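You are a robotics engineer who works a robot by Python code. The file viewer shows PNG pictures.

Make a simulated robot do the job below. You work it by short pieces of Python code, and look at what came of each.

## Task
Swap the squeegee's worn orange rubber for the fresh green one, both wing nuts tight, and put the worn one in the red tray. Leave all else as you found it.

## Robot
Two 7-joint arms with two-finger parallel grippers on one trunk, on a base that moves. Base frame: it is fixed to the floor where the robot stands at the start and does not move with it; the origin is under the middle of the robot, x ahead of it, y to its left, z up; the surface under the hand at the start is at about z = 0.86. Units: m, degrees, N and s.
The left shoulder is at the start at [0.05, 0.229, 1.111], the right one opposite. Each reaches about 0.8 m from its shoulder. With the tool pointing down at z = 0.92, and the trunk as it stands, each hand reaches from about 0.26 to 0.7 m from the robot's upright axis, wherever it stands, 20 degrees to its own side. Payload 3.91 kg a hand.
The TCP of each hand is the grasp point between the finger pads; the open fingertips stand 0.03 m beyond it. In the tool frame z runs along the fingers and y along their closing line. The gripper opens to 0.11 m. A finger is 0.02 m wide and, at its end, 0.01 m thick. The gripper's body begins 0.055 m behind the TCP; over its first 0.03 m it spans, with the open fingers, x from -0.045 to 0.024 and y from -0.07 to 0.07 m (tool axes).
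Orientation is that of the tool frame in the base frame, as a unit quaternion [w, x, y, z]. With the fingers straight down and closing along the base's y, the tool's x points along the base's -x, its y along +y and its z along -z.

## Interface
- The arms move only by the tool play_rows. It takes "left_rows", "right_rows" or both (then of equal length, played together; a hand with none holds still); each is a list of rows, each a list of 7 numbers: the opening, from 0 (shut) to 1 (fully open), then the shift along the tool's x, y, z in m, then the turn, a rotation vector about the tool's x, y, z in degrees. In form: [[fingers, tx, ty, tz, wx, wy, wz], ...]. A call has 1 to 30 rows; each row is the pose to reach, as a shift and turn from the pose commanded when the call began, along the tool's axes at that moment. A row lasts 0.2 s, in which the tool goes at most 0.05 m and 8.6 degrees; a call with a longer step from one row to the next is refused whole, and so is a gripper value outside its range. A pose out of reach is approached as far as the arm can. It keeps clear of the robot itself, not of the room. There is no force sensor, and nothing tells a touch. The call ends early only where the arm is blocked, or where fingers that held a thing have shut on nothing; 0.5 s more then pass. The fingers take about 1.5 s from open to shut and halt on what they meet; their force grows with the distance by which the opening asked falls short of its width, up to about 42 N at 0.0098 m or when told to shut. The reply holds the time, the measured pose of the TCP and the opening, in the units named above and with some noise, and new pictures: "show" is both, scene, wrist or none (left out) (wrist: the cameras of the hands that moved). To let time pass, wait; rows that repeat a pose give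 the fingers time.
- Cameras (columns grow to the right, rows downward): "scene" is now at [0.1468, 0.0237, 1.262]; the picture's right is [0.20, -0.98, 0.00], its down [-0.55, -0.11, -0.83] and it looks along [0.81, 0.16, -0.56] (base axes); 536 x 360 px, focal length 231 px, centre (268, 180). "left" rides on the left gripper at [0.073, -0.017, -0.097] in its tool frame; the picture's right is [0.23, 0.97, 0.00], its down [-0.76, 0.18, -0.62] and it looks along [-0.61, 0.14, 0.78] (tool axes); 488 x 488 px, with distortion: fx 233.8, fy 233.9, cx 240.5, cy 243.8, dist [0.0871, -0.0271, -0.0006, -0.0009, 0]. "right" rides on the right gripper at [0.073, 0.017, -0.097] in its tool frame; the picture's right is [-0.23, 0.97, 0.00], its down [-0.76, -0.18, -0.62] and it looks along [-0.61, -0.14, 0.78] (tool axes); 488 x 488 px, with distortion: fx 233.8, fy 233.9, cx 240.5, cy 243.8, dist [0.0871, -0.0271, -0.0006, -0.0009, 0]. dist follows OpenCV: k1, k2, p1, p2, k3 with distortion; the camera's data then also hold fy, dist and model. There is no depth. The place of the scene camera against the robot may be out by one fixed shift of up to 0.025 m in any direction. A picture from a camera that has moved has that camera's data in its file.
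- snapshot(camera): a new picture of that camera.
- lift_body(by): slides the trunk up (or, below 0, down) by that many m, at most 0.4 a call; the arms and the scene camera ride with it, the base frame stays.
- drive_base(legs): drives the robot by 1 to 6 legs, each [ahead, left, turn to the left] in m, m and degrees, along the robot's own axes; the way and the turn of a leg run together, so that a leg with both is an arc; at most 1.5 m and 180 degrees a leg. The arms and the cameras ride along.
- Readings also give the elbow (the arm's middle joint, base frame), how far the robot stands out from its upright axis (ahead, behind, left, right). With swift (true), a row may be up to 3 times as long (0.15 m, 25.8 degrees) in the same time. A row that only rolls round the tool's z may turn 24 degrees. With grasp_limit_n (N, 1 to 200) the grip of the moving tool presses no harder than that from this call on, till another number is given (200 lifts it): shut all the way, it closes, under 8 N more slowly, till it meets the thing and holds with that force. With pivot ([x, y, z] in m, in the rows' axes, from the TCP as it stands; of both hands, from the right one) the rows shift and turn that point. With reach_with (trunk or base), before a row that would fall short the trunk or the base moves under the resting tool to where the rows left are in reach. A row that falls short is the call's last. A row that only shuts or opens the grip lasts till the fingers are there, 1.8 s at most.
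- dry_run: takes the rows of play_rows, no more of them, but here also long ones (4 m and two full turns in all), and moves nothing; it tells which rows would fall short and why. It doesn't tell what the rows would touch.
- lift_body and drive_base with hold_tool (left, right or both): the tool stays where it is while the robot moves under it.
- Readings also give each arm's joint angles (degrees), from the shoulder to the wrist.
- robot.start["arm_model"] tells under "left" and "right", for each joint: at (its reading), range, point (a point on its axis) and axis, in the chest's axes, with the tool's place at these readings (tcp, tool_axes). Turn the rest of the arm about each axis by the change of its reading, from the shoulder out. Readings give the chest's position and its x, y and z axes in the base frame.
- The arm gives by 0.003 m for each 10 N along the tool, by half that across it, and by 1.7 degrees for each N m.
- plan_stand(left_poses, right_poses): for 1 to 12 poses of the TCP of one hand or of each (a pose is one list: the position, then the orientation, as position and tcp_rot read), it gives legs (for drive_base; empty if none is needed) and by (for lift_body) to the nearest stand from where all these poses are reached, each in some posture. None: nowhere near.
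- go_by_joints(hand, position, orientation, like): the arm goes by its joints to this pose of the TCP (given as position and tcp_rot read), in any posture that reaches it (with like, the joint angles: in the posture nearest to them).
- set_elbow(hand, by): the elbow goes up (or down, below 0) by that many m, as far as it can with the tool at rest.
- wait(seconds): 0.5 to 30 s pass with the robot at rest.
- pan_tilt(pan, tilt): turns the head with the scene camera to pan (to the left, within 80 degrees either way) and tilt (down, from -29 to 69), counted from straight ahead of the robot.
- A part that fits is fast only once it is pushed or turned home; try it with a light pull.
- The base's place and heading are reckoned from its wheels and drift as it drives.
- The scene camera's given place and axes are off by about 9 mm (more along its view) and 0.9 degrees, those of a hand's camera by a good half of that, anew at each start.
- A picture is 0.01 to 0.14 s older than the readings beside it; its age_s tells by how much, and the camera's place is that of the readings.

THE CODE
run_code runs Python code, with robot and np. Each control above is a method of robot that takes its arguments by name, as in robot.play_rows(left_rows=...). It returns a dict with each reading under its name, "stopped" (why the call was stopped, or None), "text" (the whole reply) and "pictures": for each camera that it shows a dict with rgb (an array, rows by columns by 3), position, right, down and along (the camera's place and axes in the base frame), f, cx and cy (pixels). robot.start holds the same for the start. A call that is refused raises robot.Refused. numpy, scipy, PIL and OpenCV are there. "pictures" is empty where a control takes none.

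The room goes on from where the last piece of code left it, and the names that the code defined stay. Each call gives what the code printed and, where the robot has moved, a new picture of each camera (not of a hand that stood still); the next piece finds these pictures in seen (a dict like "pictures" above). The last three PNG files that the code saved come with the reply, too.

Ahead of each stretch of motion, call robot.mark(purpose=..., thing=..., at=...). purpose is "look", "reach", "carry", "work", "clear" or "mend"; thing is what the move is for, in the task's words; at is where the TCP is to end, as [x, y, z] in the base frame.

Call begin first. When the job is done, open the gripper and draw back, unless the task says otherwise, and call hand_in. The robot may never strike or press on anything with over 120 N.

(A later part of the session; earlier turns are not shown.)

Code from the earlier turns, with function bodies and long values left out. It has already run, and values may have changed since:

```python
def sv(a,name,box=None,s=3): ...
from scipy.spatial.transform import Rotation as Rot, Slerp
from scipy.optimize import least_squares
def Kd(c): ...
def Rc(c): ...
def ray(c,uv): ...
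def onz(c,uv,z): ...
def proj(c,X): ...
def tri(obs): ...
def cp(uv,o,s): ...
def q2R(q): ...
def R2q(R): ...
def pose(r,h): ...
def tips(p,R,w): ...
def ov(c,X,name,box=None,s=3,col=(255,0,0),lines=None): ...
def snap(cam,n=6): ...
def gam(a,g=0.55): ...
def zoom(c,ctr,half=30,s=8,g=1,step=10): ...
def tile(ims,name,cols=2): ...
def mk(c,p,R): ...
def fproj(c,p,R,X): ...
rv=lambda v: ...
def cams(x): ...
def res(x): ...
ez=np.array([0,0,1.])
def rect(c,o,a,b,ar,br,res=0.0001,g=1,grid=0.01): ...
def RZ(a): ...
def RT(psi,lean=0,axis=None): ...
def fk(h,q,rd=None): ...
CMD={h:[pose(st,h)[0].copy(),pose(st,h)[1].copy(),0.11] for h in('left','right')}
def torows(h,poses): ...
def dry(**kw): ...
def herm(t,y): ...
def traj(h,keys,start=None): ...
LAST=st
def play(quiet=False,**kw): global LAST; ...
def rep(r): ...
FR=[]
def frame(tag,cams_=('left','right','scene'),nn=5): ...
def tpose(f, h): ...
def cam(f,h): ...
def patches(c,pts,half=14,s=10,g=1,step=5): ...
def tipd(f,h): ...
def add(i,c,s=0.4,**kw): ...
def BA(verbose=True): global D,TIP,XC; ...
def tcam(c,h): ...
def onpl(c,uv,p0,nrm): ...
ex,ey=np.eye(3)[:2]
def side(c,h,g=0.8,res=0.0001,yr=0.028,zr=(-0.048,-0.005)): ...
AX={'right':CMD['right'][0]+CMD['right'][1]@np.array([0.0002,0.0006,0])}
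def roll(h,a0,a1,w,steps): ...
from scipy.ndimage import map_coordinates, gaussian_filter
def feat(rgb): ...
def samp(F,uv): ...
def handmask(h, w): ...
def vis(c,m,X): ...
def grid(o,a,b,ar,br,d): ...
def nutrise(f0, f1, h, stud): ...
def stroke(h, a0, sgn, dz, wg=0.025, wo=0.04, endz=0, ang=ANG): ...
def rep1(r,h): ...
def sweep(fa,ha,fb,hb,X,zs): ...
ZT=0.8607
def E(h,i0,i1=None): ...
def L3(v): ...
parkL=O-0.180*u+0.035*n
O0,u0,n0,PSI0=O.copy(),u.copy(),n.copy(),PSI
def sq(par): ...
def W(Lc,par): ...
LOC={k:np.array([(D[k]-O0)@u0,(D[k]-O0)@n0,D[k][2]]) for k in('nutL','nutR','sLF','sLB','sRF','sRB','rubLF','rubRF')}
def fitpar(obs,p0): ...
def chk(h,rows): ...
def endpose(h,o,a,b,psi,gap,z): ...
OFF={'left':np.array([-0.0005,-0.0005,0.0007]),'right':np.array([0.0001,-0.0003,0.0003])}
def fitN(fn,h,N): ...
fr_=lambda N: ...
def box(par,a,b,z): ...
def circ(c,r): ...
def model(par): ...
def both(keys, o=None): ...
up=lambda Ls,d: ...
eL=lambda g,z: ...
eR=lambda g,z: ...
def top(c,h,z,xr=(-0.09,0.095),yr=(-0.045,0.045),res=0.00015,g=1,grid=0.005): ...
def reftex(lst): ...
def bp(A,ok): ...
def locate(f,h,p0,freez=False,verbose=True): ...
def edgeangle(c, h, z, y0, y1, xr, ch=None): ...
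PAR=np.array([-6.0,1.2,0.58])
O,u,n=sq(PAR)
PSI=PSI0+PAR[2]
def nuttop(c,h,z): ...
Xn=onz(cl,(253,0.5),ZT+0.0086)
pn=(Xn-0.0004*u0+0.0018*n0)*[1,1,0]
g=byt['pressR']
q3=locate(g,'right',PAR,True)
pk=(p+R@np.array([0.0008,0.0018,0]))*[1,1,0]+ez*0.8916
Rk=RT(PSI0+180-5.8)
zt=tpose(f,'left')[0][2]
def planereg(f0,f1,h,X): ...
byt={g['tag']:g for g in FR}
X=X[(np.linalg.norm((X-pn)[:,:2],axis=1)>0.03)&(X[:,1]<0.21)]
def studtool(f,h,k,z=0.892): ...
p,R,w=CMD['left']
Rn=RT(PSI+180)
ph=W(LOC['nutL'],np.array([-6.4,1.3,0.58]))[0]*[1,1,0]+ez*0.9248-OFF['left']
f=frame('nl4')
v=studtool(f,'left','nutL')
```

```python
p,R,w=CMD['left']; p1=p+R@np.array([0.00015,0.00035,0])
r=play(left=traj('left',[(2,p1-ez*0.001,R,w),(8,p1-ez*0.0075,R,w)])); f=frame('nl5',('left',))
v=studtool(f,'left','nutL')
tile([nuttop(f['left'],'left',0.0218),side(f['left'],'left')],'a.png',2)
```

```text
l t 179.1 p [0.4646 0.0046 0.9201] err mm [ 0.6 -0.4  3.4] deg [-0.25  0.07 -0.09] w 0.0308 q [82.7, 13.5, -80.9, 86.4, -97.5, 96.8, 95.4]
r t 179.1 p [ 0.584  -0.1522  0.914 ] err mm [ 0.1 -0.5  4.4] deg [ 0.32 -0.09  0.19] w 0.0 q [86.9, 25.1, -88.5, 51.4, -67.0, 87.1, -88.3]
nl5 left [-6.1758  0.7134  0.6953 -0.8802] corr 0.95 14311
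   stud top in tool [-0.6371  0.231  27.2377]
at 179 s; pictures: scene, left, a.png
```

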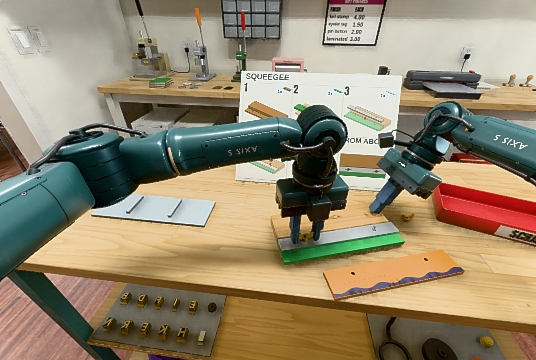

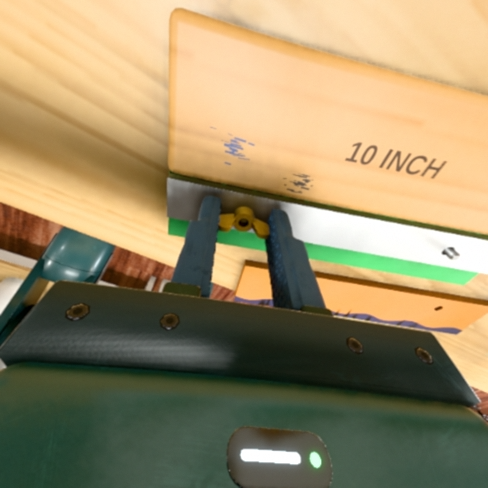

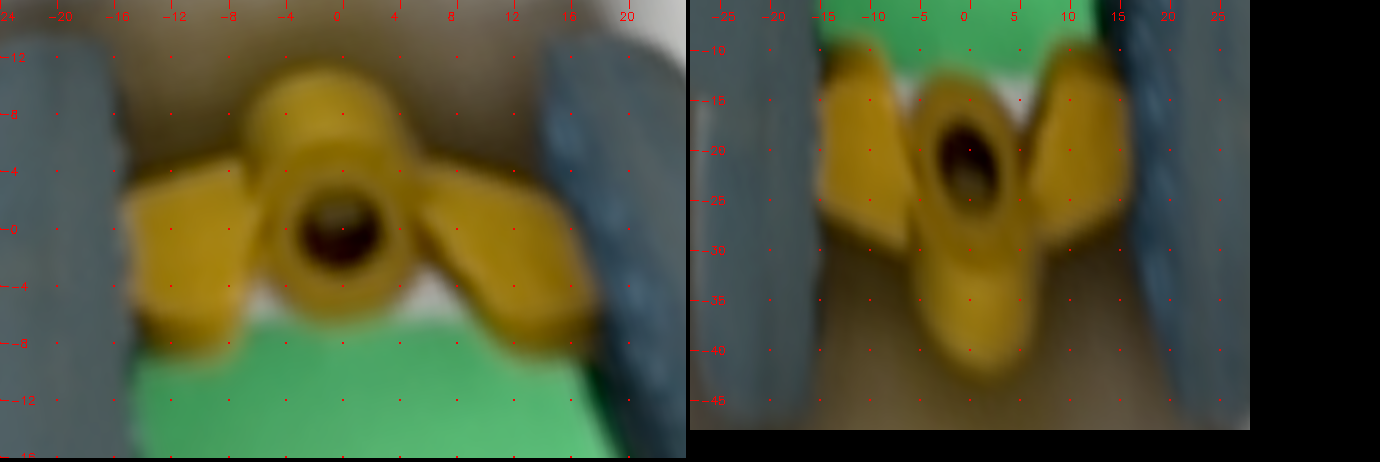

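```python
byt={g['tag']:g for g in FR}
def nutin(f0,f1,h):
    tc=tcam(f0[h],h); gold=lambda a:gaussian_filter(np.log(a[...,0].astype(float)+10)-np.log(a[...,2].astype(float)+10),0.8)[...,None].repeat(3,-1)
    Xn=grid(np.zeros(3),ey,ez,(-.013,.013),(.025,.047),.0004)
    F0,F1=gold(f0[h]['rgb']),gold(f1[h]['rgb']); A=samp(F0,proj(tc,Xn))[:,0]
    return max((np.corrcoef(A,samp(F1,fproj(tc,tc['position'],Rc(tc),Xn+[0,y*1e-3,z*1e-3]))[:,0])[0,1],y,z) for y in np.arange(-1.5,1.6,.25) for z in np.arange(-6,6,.1))
SEAT={'left':(byt['pressR'],studtool(byt['pressR'],'left','nutL')),'right':None}
def height(f,h):
    f0,v0=SEAT[h]; q=locate(f,h,PAR,True,False); p,R=tpose(f,h); k='nutL' if h=='left' else 'nutR'
    v=R.T@(W([LOC[k][0],LOC[k][1],0.892],q[:3])[0]-p-ez*q[3]*1e-3); b=nutin(f0,f,h); d=(v-v0)*1000
    ht=d[2]-b[2]+1.58*d[0]
    print('   %s par'%f['tag'],np.round(q[:3],2),'stud in tool',np.round(v*1000,2),'match %.2f'%b[0],'nut above its first seat %.2f mm'%ht); return ht,b[0]
for t in('parkR','l1','l2','l4','l6','l7','nl5'): height(byt[t],'left')
p,R,w=CMD['left']
robot.mark(purpose='work',thing='left wing nut (screw on)',at=L3(p))
rows=[(p,RT(PSI+180-a),w) for a in(5,15,32,52,74,96,118,140,160,174,180)]+[(p+ez*0.002,RT(PSI),w),(p+ez*0.004,RT(PSI),w)]
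r=play(left=rows); f=frame('t1',('left',)); height(f,'left')
tile([side(byt['pressR']['left'],'left'),side(f['left'],'left')],'a.png',2)
```

```text
pressR left [-7.0566  1.9104  0.6679 -0.0049] corr 0.94 9037
   stud top in tool [-1.5767 -0.4411 23.1702]
   parkR par [-7.03  1.16  0.66] stud in tool [-0.2   6.42 23.56] match 0.62 nut above its first seat -0.73 mm
   l1 par [-7.08  0.67  0.65] stud in tool [ 0.92  0.24 23.47] match 0.96 nut above its first seat 1.04 mm
   l2 par [-5.84  0.85  0.72] stud in tool [ 0.31  0.27 24.72] match 0.97 nut above its first seat 1.03 mm
   l4 par [-6.95  0.73  0.69] stud in tool [-0.31  0.34 26.32] match 0.97 nut above its first seat 2.06 mm
   l6 par [-6.57  1.54  0.78] stud in tool [ 0.41  0.38 26.02] match 0.98 nut above its first seat 3.39 mm
   l7 par [-6.19  0.47  0.59] stud in tool [ 0.61  0.33 27.41] match 0.95 nut above its first seat 3.80 mm
   nl5 par [-6.18  0.71  0.7 ] stud in tool [-0.64  0.23 27.24] match 0.98 nut above its first seat 4.85 mm
l t 181.9 p [0.4629 0.0034 0.9181] err mm [-1.1 -1.6 -2.6] deg [-0.05  0.22  0.24] w 0.0308 q [86.5, 13.9, -85.9, 86.6, -93.4, 93.0, -83.9]
r t 181.9 p [ 0.5841 -0.1522  0.914 ] err mm [ 0.2 -0.5  4.4] deg [ 0.32 -0.09  0.19] w 0.0 q [86.9, 25.1, -88.5, 51.5, -67.0, 87.1, -88.3]
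   t1 par [-6.43  1.24  0.73] stud in tool [-1.22  0.06 26.59] match 0.97 nut above its first seat 3.68 mm
at 182 s; pictures: scene, left, a.png
```

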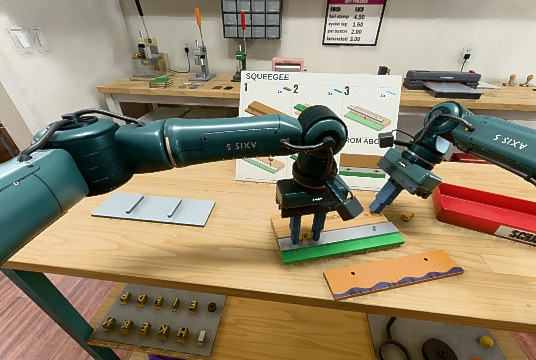

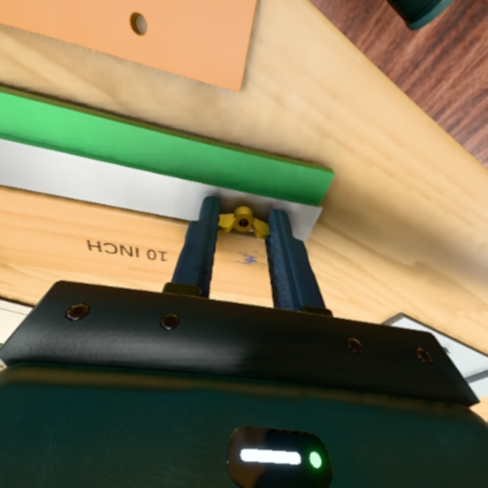

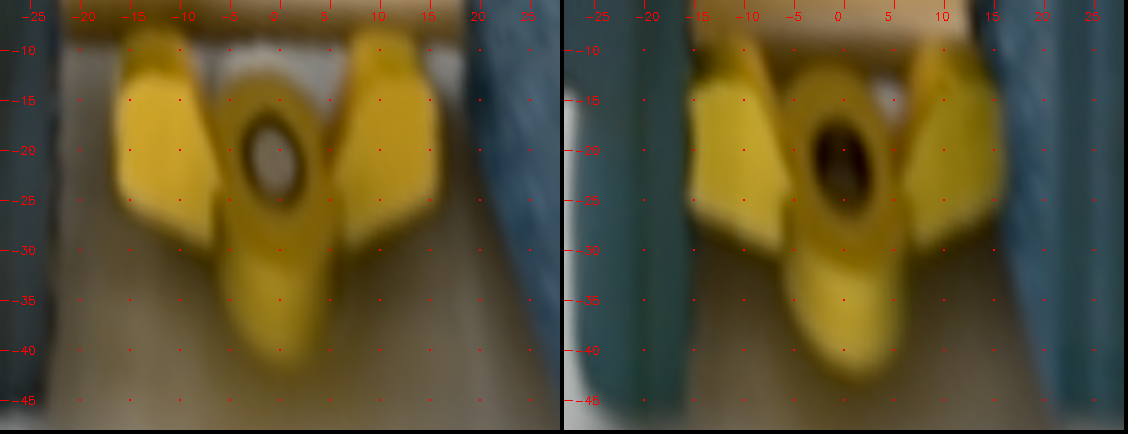

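```python
AX['left']=CMD['left'][0]*[1,1,0]+ez*0.9150+0.0002*n
ht=3.6
for k in range(2,8):
    r=stroke('left',PSI+180,-1,(3.6-0.5*(k-1))*1e-3); rep1(r,'left'); f=frame('t%d'%k,('left',)); ht,m=height(f,'left')
    ye=np.degrees(Rot.from_matrix(pose(r,'left')[1]@CMD['left'][1].T).as_rotvec())[2]
    if abs(r['left_grip_width']-0.031)>0.001 or m<0.85 or abs(ye)>0.45 or ht<0.9: break
tile([side(g['left'],'left') for g in FR[-5:]+[byt['pressR']]],'a.png',3)
```

```text
l t 187.7 err mm [ 0.5 -0.4  0. ] deg [-0.09 -0.14  0.02] w 0.0309 q7 -84.0
   t2 par [-6.22  2.17  0.85] stud in tool [ 0.51  0.01 25.78] match 0.97 nut above its first seat 2.91 mm
l t 193.4 err mm [ 0.  -0.6 -0. ] deg [ 0.16 -0.2  -0.2 ] w 0.0309 q7 -84.1
   t3 par [-6.55  2.73  0.45] stud in tool [-1.03 -0.01 25.48] match 0.97 nut above its first seat 2.17 mm
l t 199.0 err mm [ 1.1 -0.6 -0.1] deg [ 0.02 -0.11 -0.09] w 0.0309 q7 -84.2
   t4 par [-6.61  2.45  0.58] stud in tool [-0.14  0.09 24.95] match 0.97 nut above its first seat 1.55 mm
l t 204.6 err mm [ 0.3  0.  -2.5] deg [-0.05  0.22 -0.45] w 0.0309 q7 -84.5
   t5 par [-7.3   2.61  0.4 ] stud in tool [-0.52  0.03 23.46] match 0.96 nut above its first seat 1.26 mm
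at 205 s; pictures: scene, left, a.png
```

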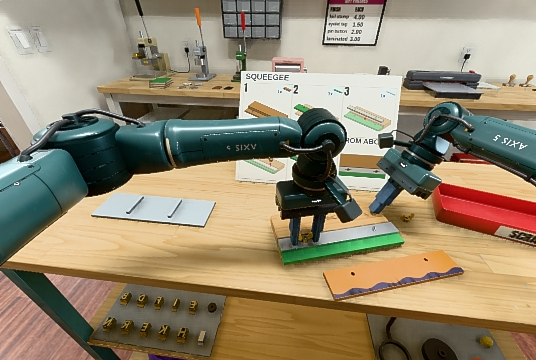

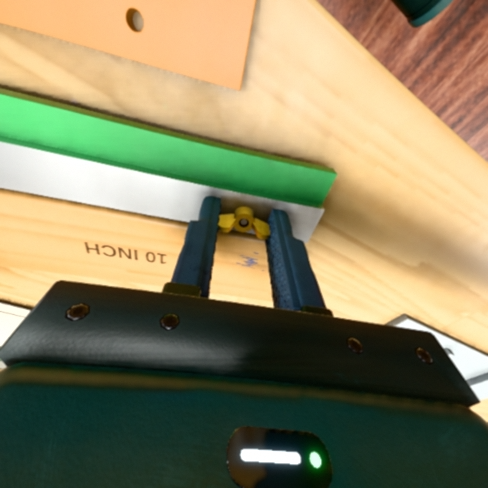

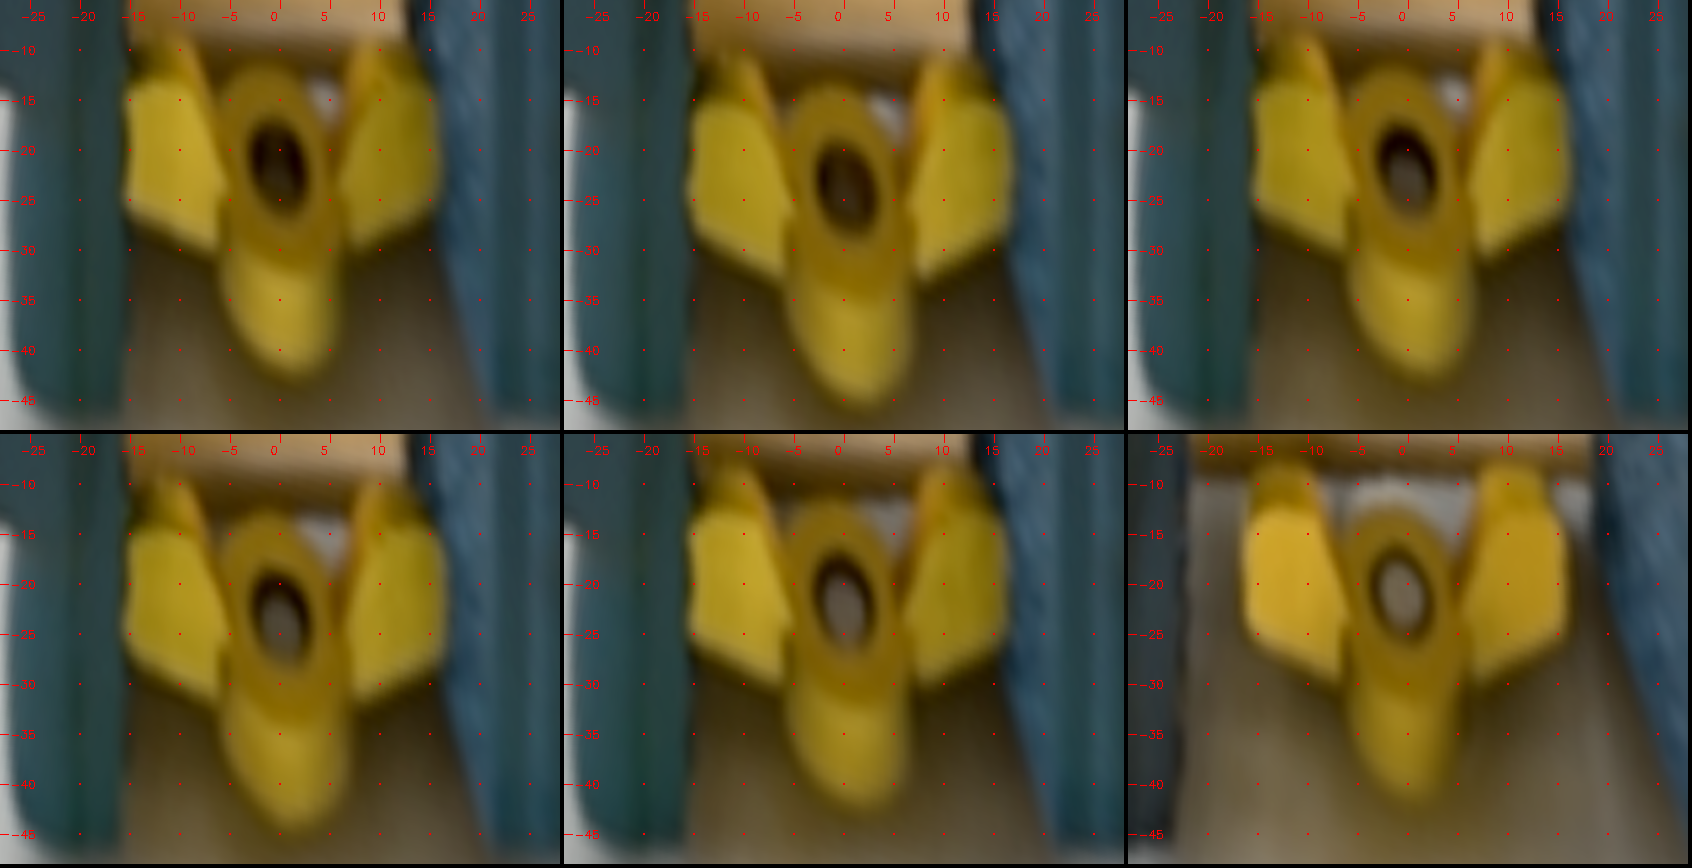

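```python
def wingang(f0,f1,h):
    tc=tcam(f0[h],h); gold=lambda a:gaussian_filter(np.log(a[...,0].astype(float)+10)-np.log(a[...,2].astype(float)+10),0.7)[...,None].repeat(3,-1)
    F0,F1=gold(f0[h]['rgb']),gold(f1[h]['rgb']); o=[]
    for s in(-1,1):
        Xn=grid(np.zeros(3),ey*s,ez,(.008,.0135),(.022,.038),.0003); A=samp(F0,proj(tc,Xn))[:,0]
        o.append(max((np.corrcoef(A,samp(F1,fproj(tc,tc['position'],Rc(tc),Xn+[0,0,z*1e-3]))[:,0])[0,1],z) for z in np.arange(-8,8,.05))[1])
    return np.degrees(np.arctan((o[1]-o[0])/1.58/21.5))
byt={g['tag']:g for g in FR}
print([round(wingang(byt['t4'],byt[t],'left'),1) for t in('t1','t2','t3','t4','t5','l1','l2')])
r=stroke('left',PSI+180,-1,0.0016,wg=0.020); rep1(r,'left'); f=frame('t6',('left',)); height(f,'left'); print('wing',wingang(byt['t4'],f,'left'))
tile([side(g['left'],'left') for g in FR[-2:]+[byt['pressR']]],'a.png',3)
```

```text
[np.float64(-1.9), np.float64(-0.4), np.float64(-0.5), np.float64(0.0), np.float64(-0.8), np.float64(0.3), np.float64(-0.2)]
l t 210.4 err mm [ 0.  -0.1 -2. ] deg [ 0.14 -0.09 -0.09] w 0.0307 q7 -83.9
   t6 par [-6.79  2.01  0.6 ] stud in tool [-0.63  0.1  23.74] match 0.97 nut above its first seat 0.57 mm
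wing -0.5059843100439613
at 210 s; pictures: scene, a.png
```

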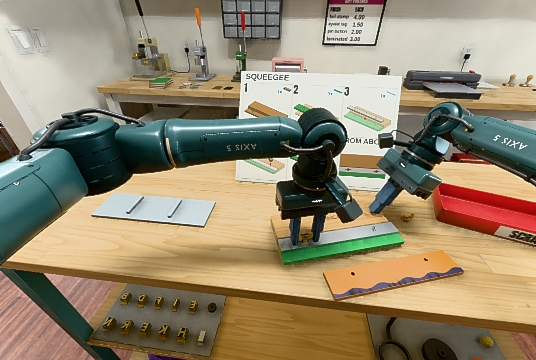

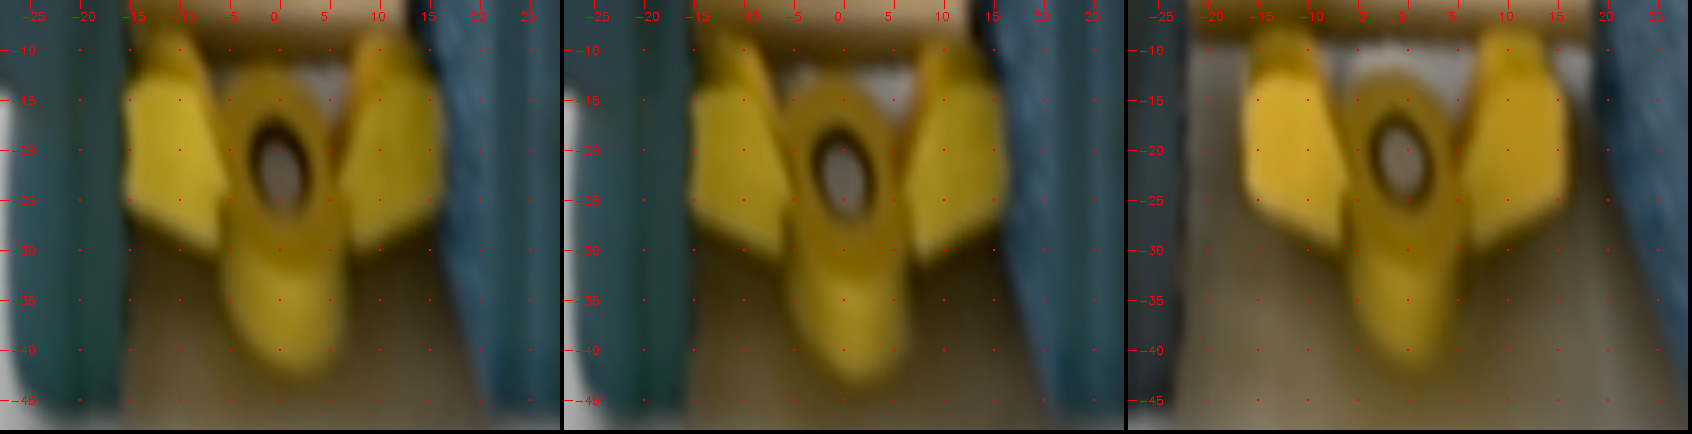

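```python
def yawerr(f,h): return np.degrees(Rot.from_matrix(tpose(f,h)[1]@f['cmd'][h][1].T).as_rotvec())[2]
def state(h,tag,ref):
    f=frame(tag,(h,)); ye=yawerr(f,h); wa=wingang(ref,f,h); print(tag,'t',LAST['time'],'yaw lag %.2f wing slip %.1f w %.4f'%(ye,wa,LAST[h+'_grip_width'])); return f,ye,wa
def more(h,a0,a1,w=0.020):
    return play(**{h:[(CMD[h][0],RT(a0+(a1-a0)*t),w) for t in(0.35,0.75,1)]},quiet=True)
r=stroke('left',PSI+180,-1,0.0012,wg=0.020,ang=np.array([6,18,34,50,64,74,80.])); a=80
f,ye,wa=state('left','t7_%d'%a,byt['t4'])
while ye<0.5 and abs(wa+0.5)<3 and a<230:
    more('left',PSI+180-a,PSI+180-a-25); a+=25; f,ye,wa=state('left','t7_%d'%a,byt['t4'])
height(f,'left'); AL=a
tile([side(g['left'],'left') for g in FR[-2:]+[byt['pressR']]],'a.png',3)
```

```text
t7_80 t 215.4 yaw lag -0.27 wing slip -3.5 w 0.0307
t7_105 t 216.3 yaw lag 0.10 wing slip -4.3 w 0.0307
   t7_105 par [-6.39  2.07  0.87] stud in tool [-0.37 -0.36 24.29] match 0.91 nut above its first seat 3.02 mm
at 216 s; pictures: scene, left, a.png
```

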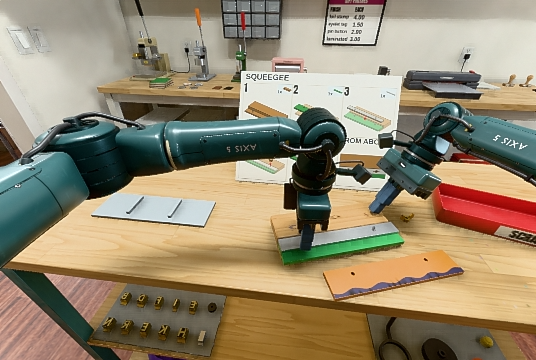

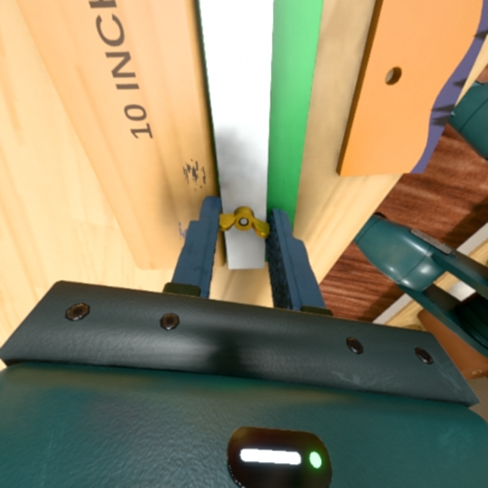

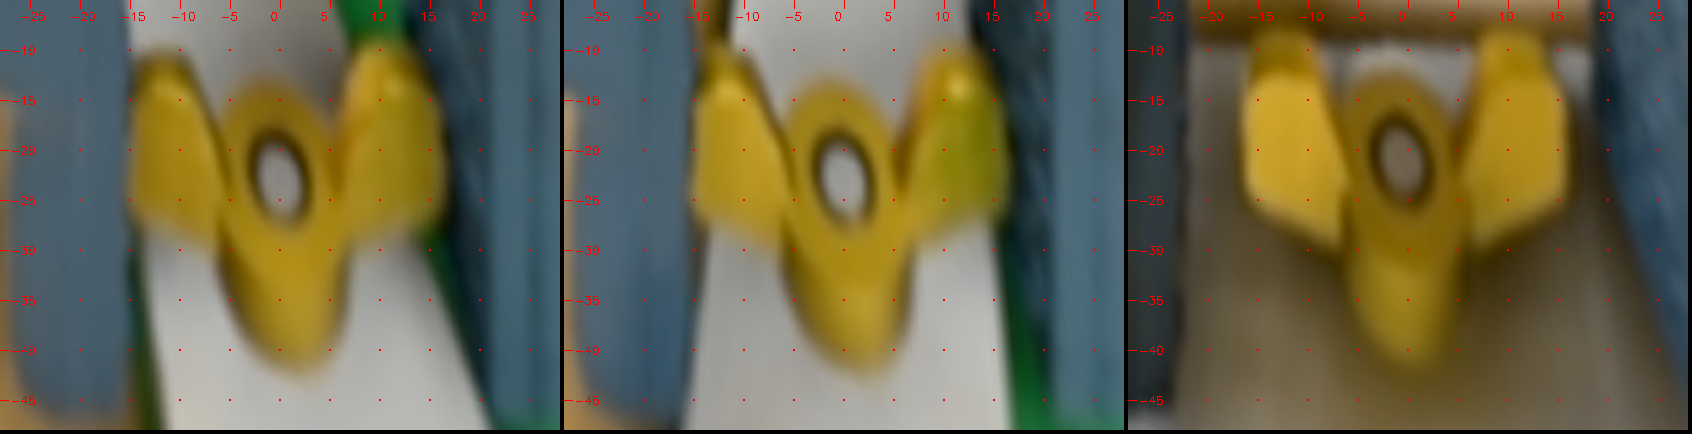

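```python
while ye<0.45 and wa<2.5 and a<230:
    more('left',PSI+180-a,PSI+180-a-25); a+=25; f,ye,wa=state('left','t7_%d'%a,byt['t4'])
height(f,'left'); AL=a
tile([side(g['left'],'left') for g in FR[-5:]+[byt['pressR']]],'a.png',3)
```

```text
t7_130 t 217.2 yaw lag -0.06 wing slip -7.2 w 0.0307
t7_155 t 218.3 yaw lag -0.19 wing slip -0.8 w 0.0307
t7_180 t 219.3 yaw lag 0.20 wing slip -0.3 w 0.0307
t7_205 t 220.2 yaw lag 0.14 wing slip -0.7 w 0.0307
t7_230 t 221.1 yaw lag -0.03 wing slip -0.6 w 0.0307
   t7_230 par [-2.    7.57  1.48] stud in tool [-5.7   0.4  29.13] match 0.97 nut above its first seat -2.36 mm
at 221 s; pictures: scene, left, a.png
```

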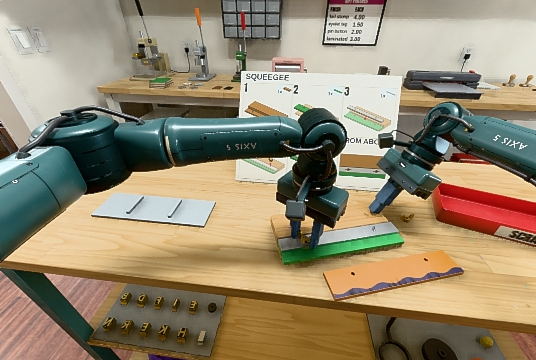

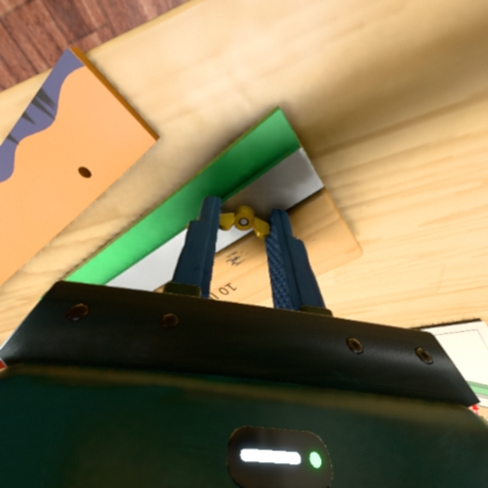

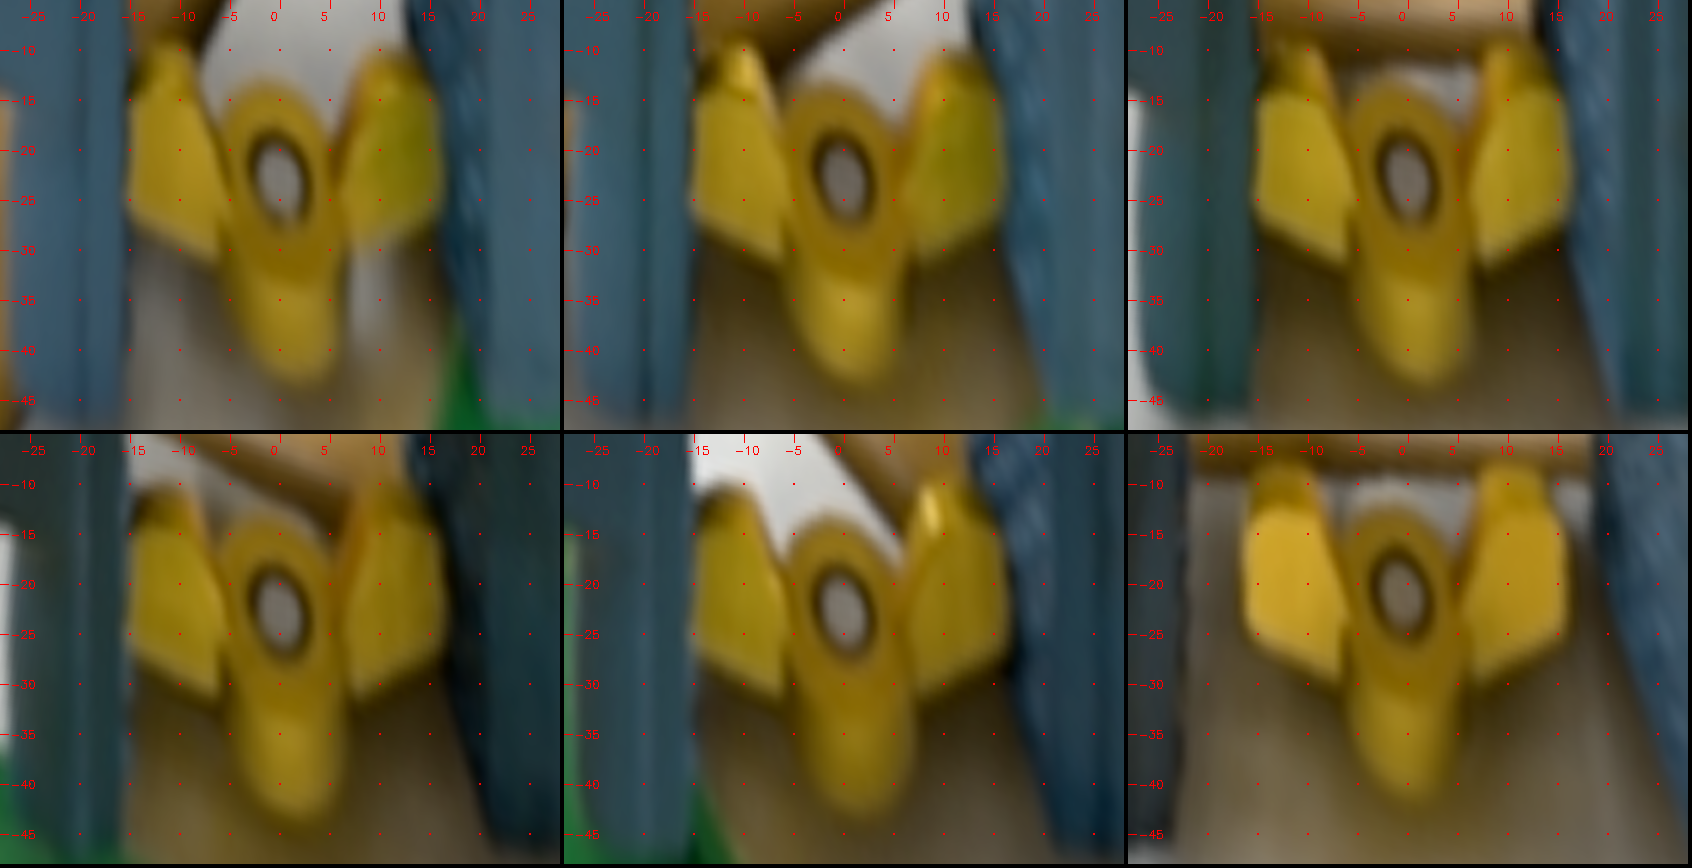

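```python
byt={g['tag']:g for g in FR}; height(byt['t7_180'],'left')
r=stroke('left',PSI+130,-1,0.0012,wg=0.020,ang=np.array([6,18,32,44,50.])); a=100
f,ye,wa=state('left','t8_%d'%a,byt['t4'])
while ye<0.45 and wa<2.5 and a<270:
    more('left',PSI+180-a,PSI+180-a-22); a+=22; f,ye,wa=state('left','t8_%d'%a,byt['t4'])
height(f,'left'); AL=a
tile([side(g['left'],'left') for g in FR[-5:]+[byt['pressR']]],'a.png',3)
```

```text
t7_180 par [-6.71  2.52  0.65] stud in tool [-0.78 -0.06 24.01] match 0.96 nut above its first seat 0.50 mm
t8_100 t 225.7 yaw lag -0.16 wing slip -3.5 w 0.0307
t8_122 t 226.5 yaw lag 0.21 wing slip -3.8 w 0.0307
t8_144 t 227.5 yaw lag -0.17 wing slip 0.9 w 0.0307
t8_166 t 228.4 yaw lag -0.12 wing slip -0.4 w 0.0307
t8_188 t 229.7 yaw lag 0.03 wing slip -1.3 w 0.0307
t8_210 t 230.7 yaw lag 0.60 wing slip 2.4 w 0.0307
   t8_210 par [-2.32 10.59 -0.69] stud in tool [-10.01   1.15  34.24] match 0.98 nut above its first seat -5.46 mm
at 231 s; pictures: scene, left, a.png
```

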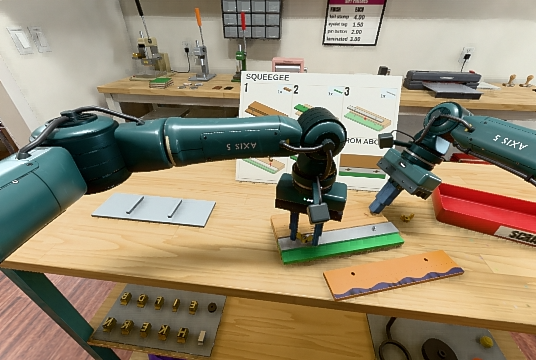

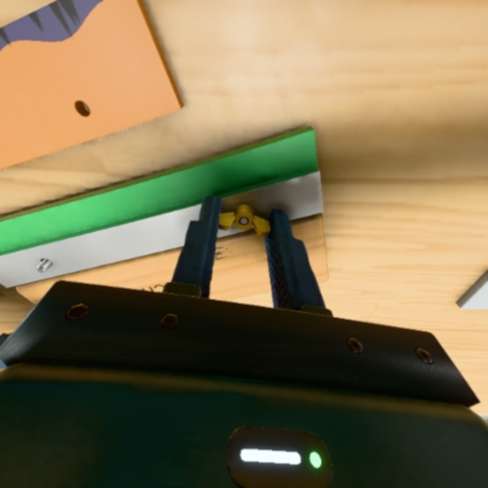

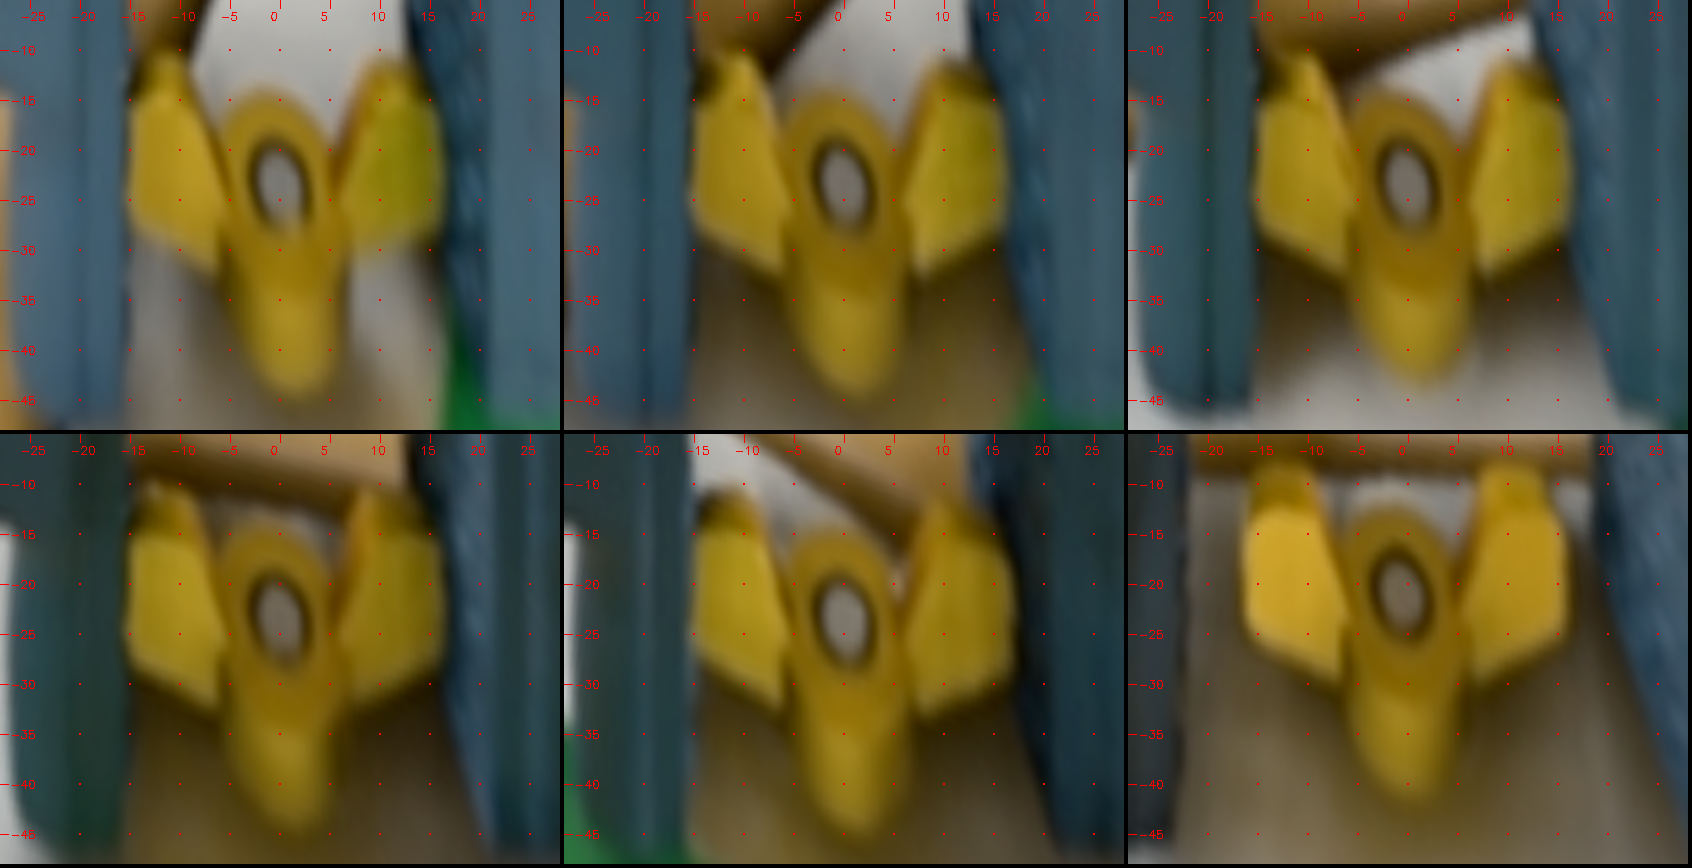

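```python
more('left',PSI+180-a,PSI+180-a-7); a+=7; f,ye,wa=state('left','t8_%d'%a,byt['t4']); rep(LAST)
g=frame('chk',('right',)); locate(g,'right',PAR,True)
tile([side(g['left'],'left') for g in FR[-3:-1]]+[nuttop(g['left'],'left',0.0238) for g in FR[-3:-1]],'a.png',2)
```

```text
t8_217 t 231.5 yaw lag 0.44 wing slip 5.2 w 0.0306
l t 231.5 p [0.4646 0.0051 0.9158] err mm [ 0.4  0.  -0.4] deg [-0.03 -0.23  0.51] w 0.0306 q [87.3, 14.0, -87.5, 86.6, -92.9, 91.6, -120.5]
r t 231.5 p [ 0.5829 -0.152   0.9158] err mm [-1.  -0.3  6.2] deg [ 0.27 -0.33  0.05] w 0.0 q [86.8, 25.1, -88.5, 51.5, -67.1, 86.9, -88.3]
chk right [-5.74    2.158   0.3399 -0.725 ] corr 0.98 10195
at 231 s; pictures: scene, left, a.png
```

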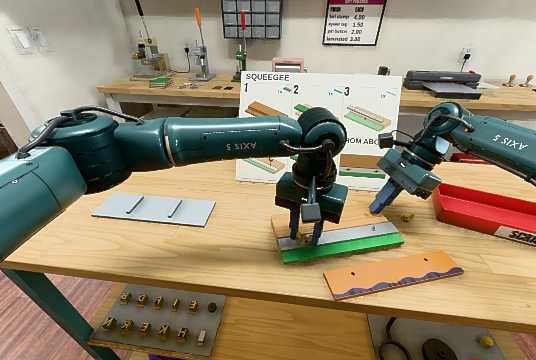

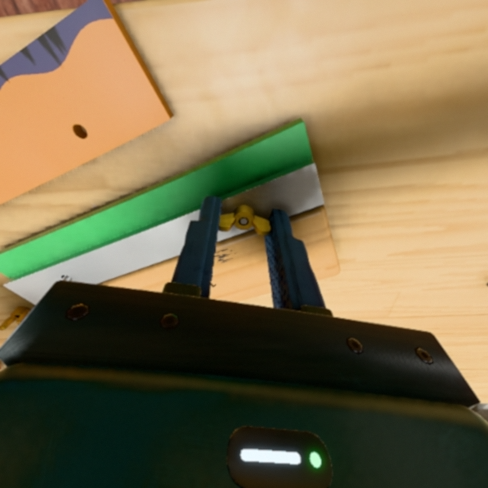

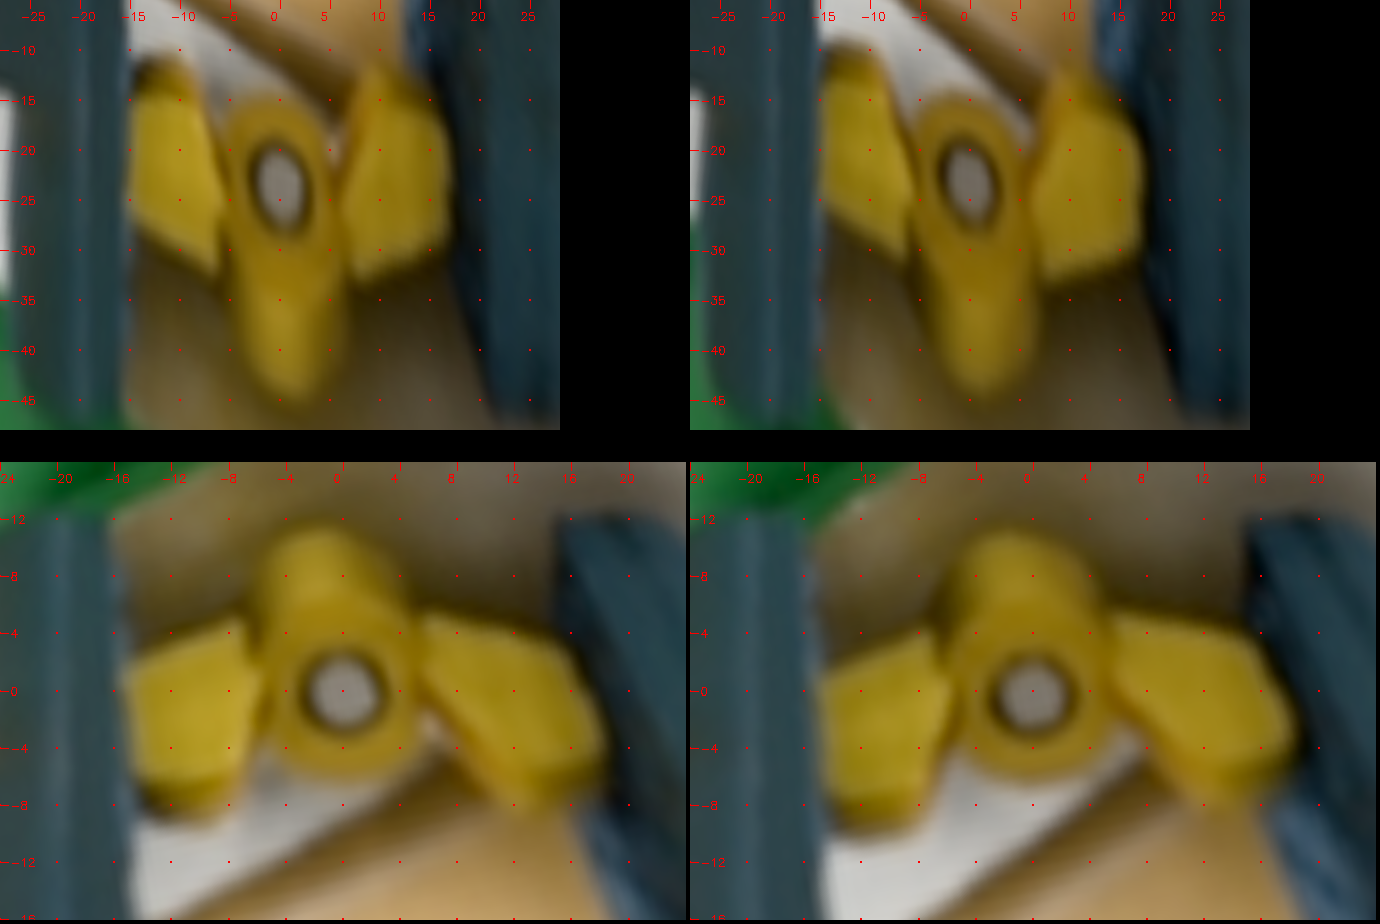

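```python
more('left',PSI+180-a,PSI+180-a-10,0.0); a+=10; f,ye,wa=state('left','t8_%d'%a,byt['t4']); rep(LAST)
gs=[FR[-3],FR[-1]]
tile([nuttop(g['left'],'left',0.0238) for g in gs],'a.png',2)
def wtop(g,h,c0): return rect(cam(g,h),c0*[1,1,0]+ez*0.9015,u,n,(-0.022,0.022),(-0.018,0.018),res=0.0001,g=0.7,grid=0.004)
byt={g['tag']:g for g in FR}
tile([wtop(byt[t],'left',tpose(byt[t],'left')[0]) for t in('t8_188','t8_210','t8_217','t8_227')],'b.png',2)
```

```text
t8_227 t 232.3 yaw lag 0.32 wing slip 16.0 w 0.0297
l t 232.3 p [0.4631 0.006  0.916 ] err mm [-1.1  0.9 -0.2] deg [0.05 0.22 0.3 ] w 0.0297 q [87.3, 14.0, -87.6, 86.5, -92.5, 91.7, -130.9]
r t 232.3 p [ 0.5829 -0.1521  0.9158] err mm [-1.  -0.4  6.2] deg [ 0.27 -0.33  0.05] w 0.0 q [86.8, 25.1, -88.5, 51.5, -67.1, 86.9, -88.3]
at 232 s; pictures: scene, left, a.png, b.png
```

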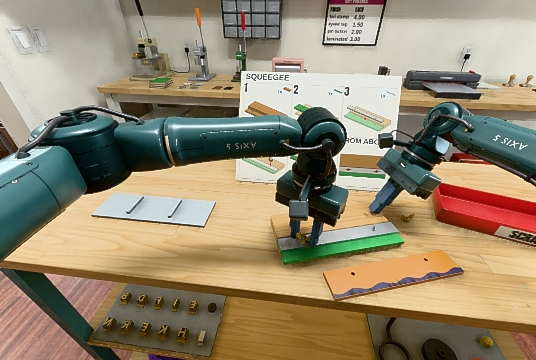

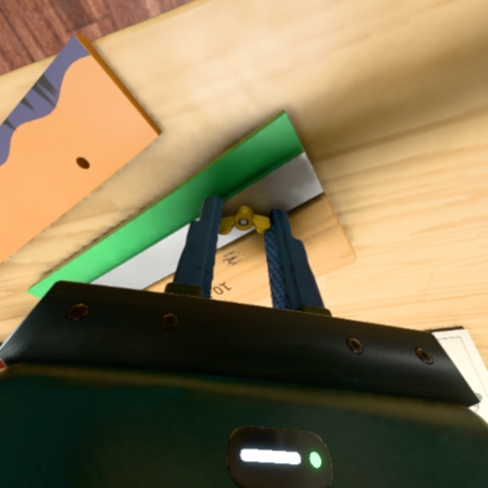

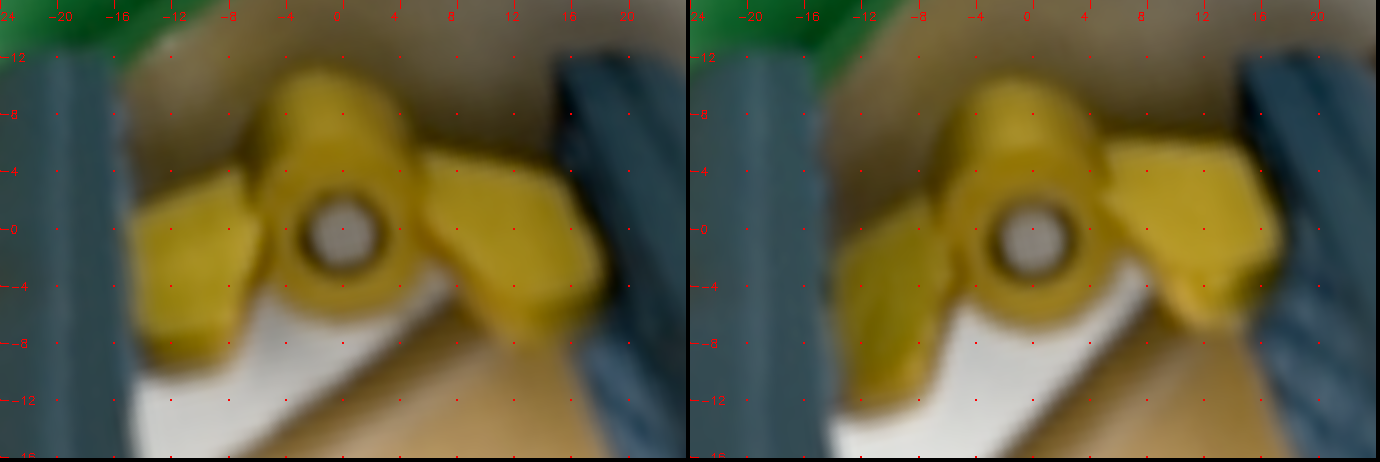

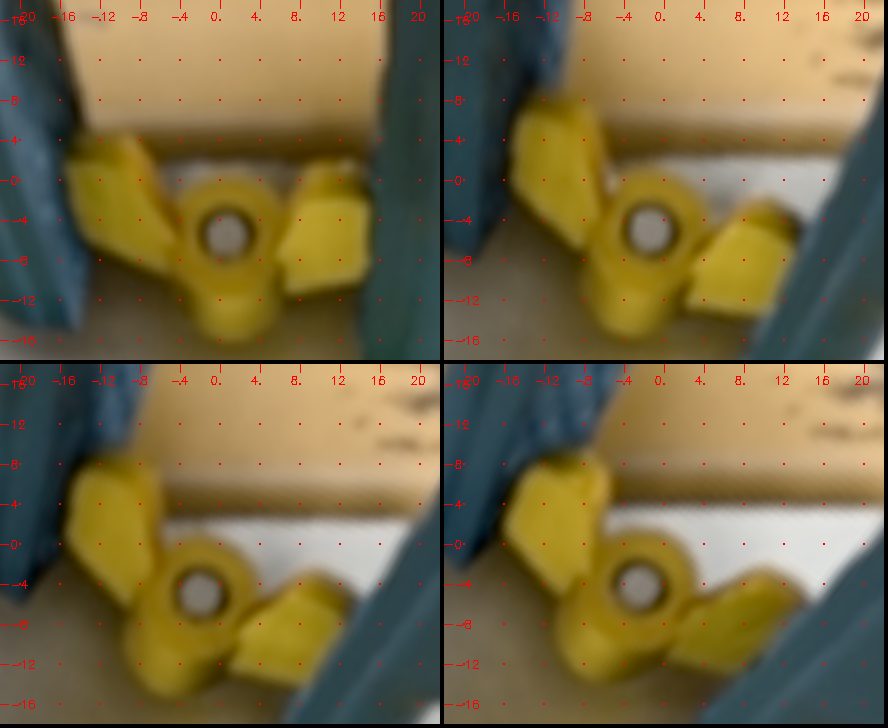

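```python
def flatgrip(h,a_now,a_nut,turn=15):
    p=CMD[h][0]; a0=a_nut+90-19; WF=0.0052
    rows=[(p,RT(a_now),0.042)]+[(p,RT(a_now+(a0-a_now)*t),0.042) for t in(0.08,0.3,0.55,0.8,0.95,1)]+[(p,RT(a0),0.018),(p,RT(a0),WF)]+[(p,RT(a0-turn*t),WF) for t in(0.25,0.55,0.8,1)]
    play(**{h:rows},quiet=True); return a0-turn
af=flatgrip('left',PSI+180-a,PSI-31); f,ye,wa=state('left','flat1',byt['t4'])
tile([wtop(g,'left',tpose(g,'left')[0]) for g in(byt['t8_227'],f)]+[nuttop(f['left'],'left',0.0238)],'b.png',3)
```

```text
flat1 t 236.5 yaw lag 0.70 wing slip 7.6 w 0.0120
at 237 s; pictures: scene, left
```

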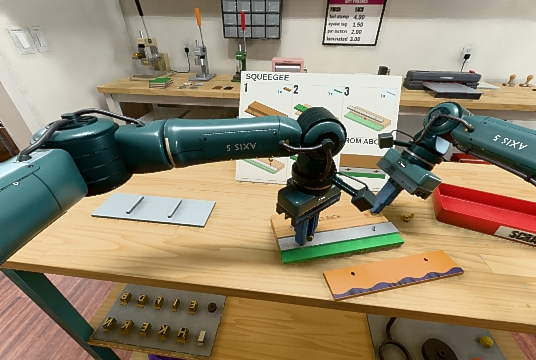

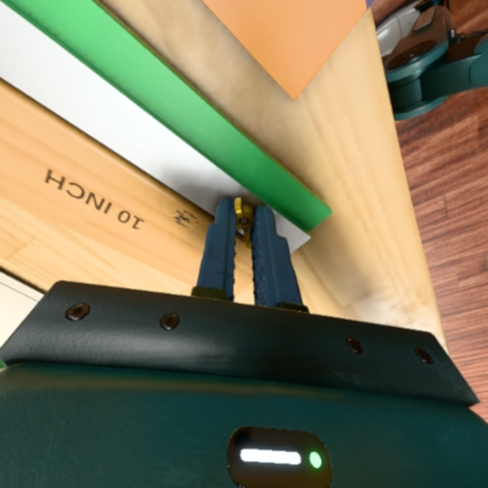

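```python
def wtop2(g,h,z): return rect(cam(g,h),tpose(g,h)[0]*[1,1,0]+ez*z,u,n,(-0.022,0.022),(-0.02,0.02),res=0.00007,g=0.55,grid=0.004)
tile([wtop2(byt['t8_227'],'left',0.9015),wtop2(f,'left',0.9015)],'w1.png',2); print(af-PSI)
```

```text
24.999999999999996
at 237 s; pictures: w1.png
```

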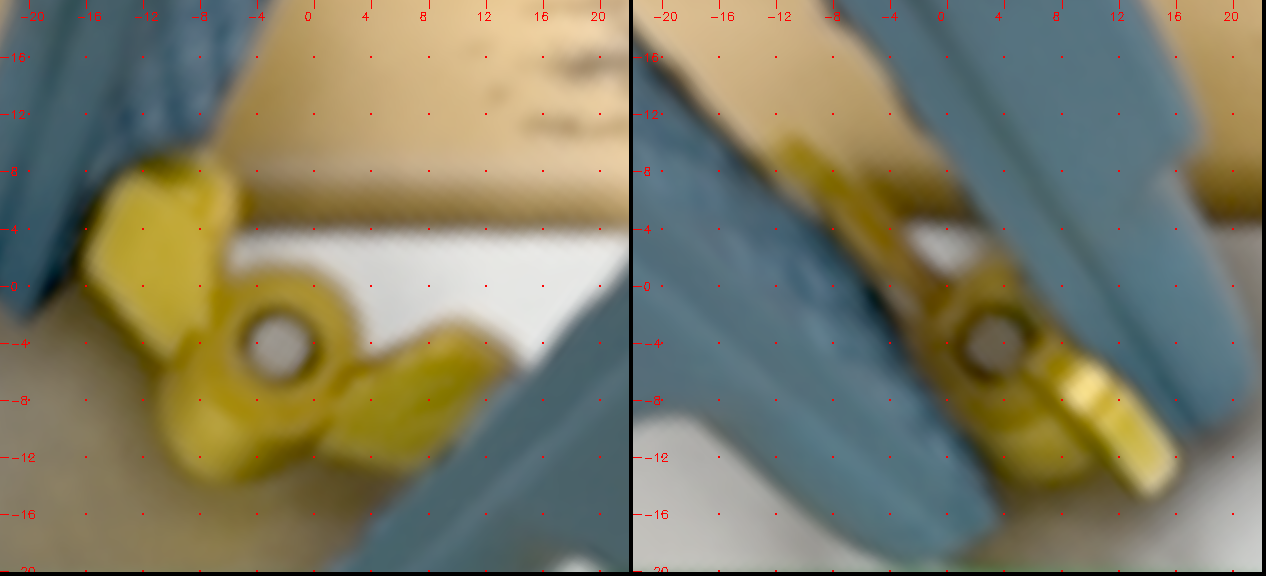

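```python
more('left',af,af-12,0.0052); af-=12; f,ye,wa=state('left','flat2',byt['t4'])
tile([wtop2(FR[-2],'left',0.9015),wtop2(f,'left',0.9015)],'w2.png',2)
```

```text
flat2 t 237.7 yaw lag 0.78 wing slip 4.5 w 0.0124
at 238 s; pictures: scene, left, w2.png
```

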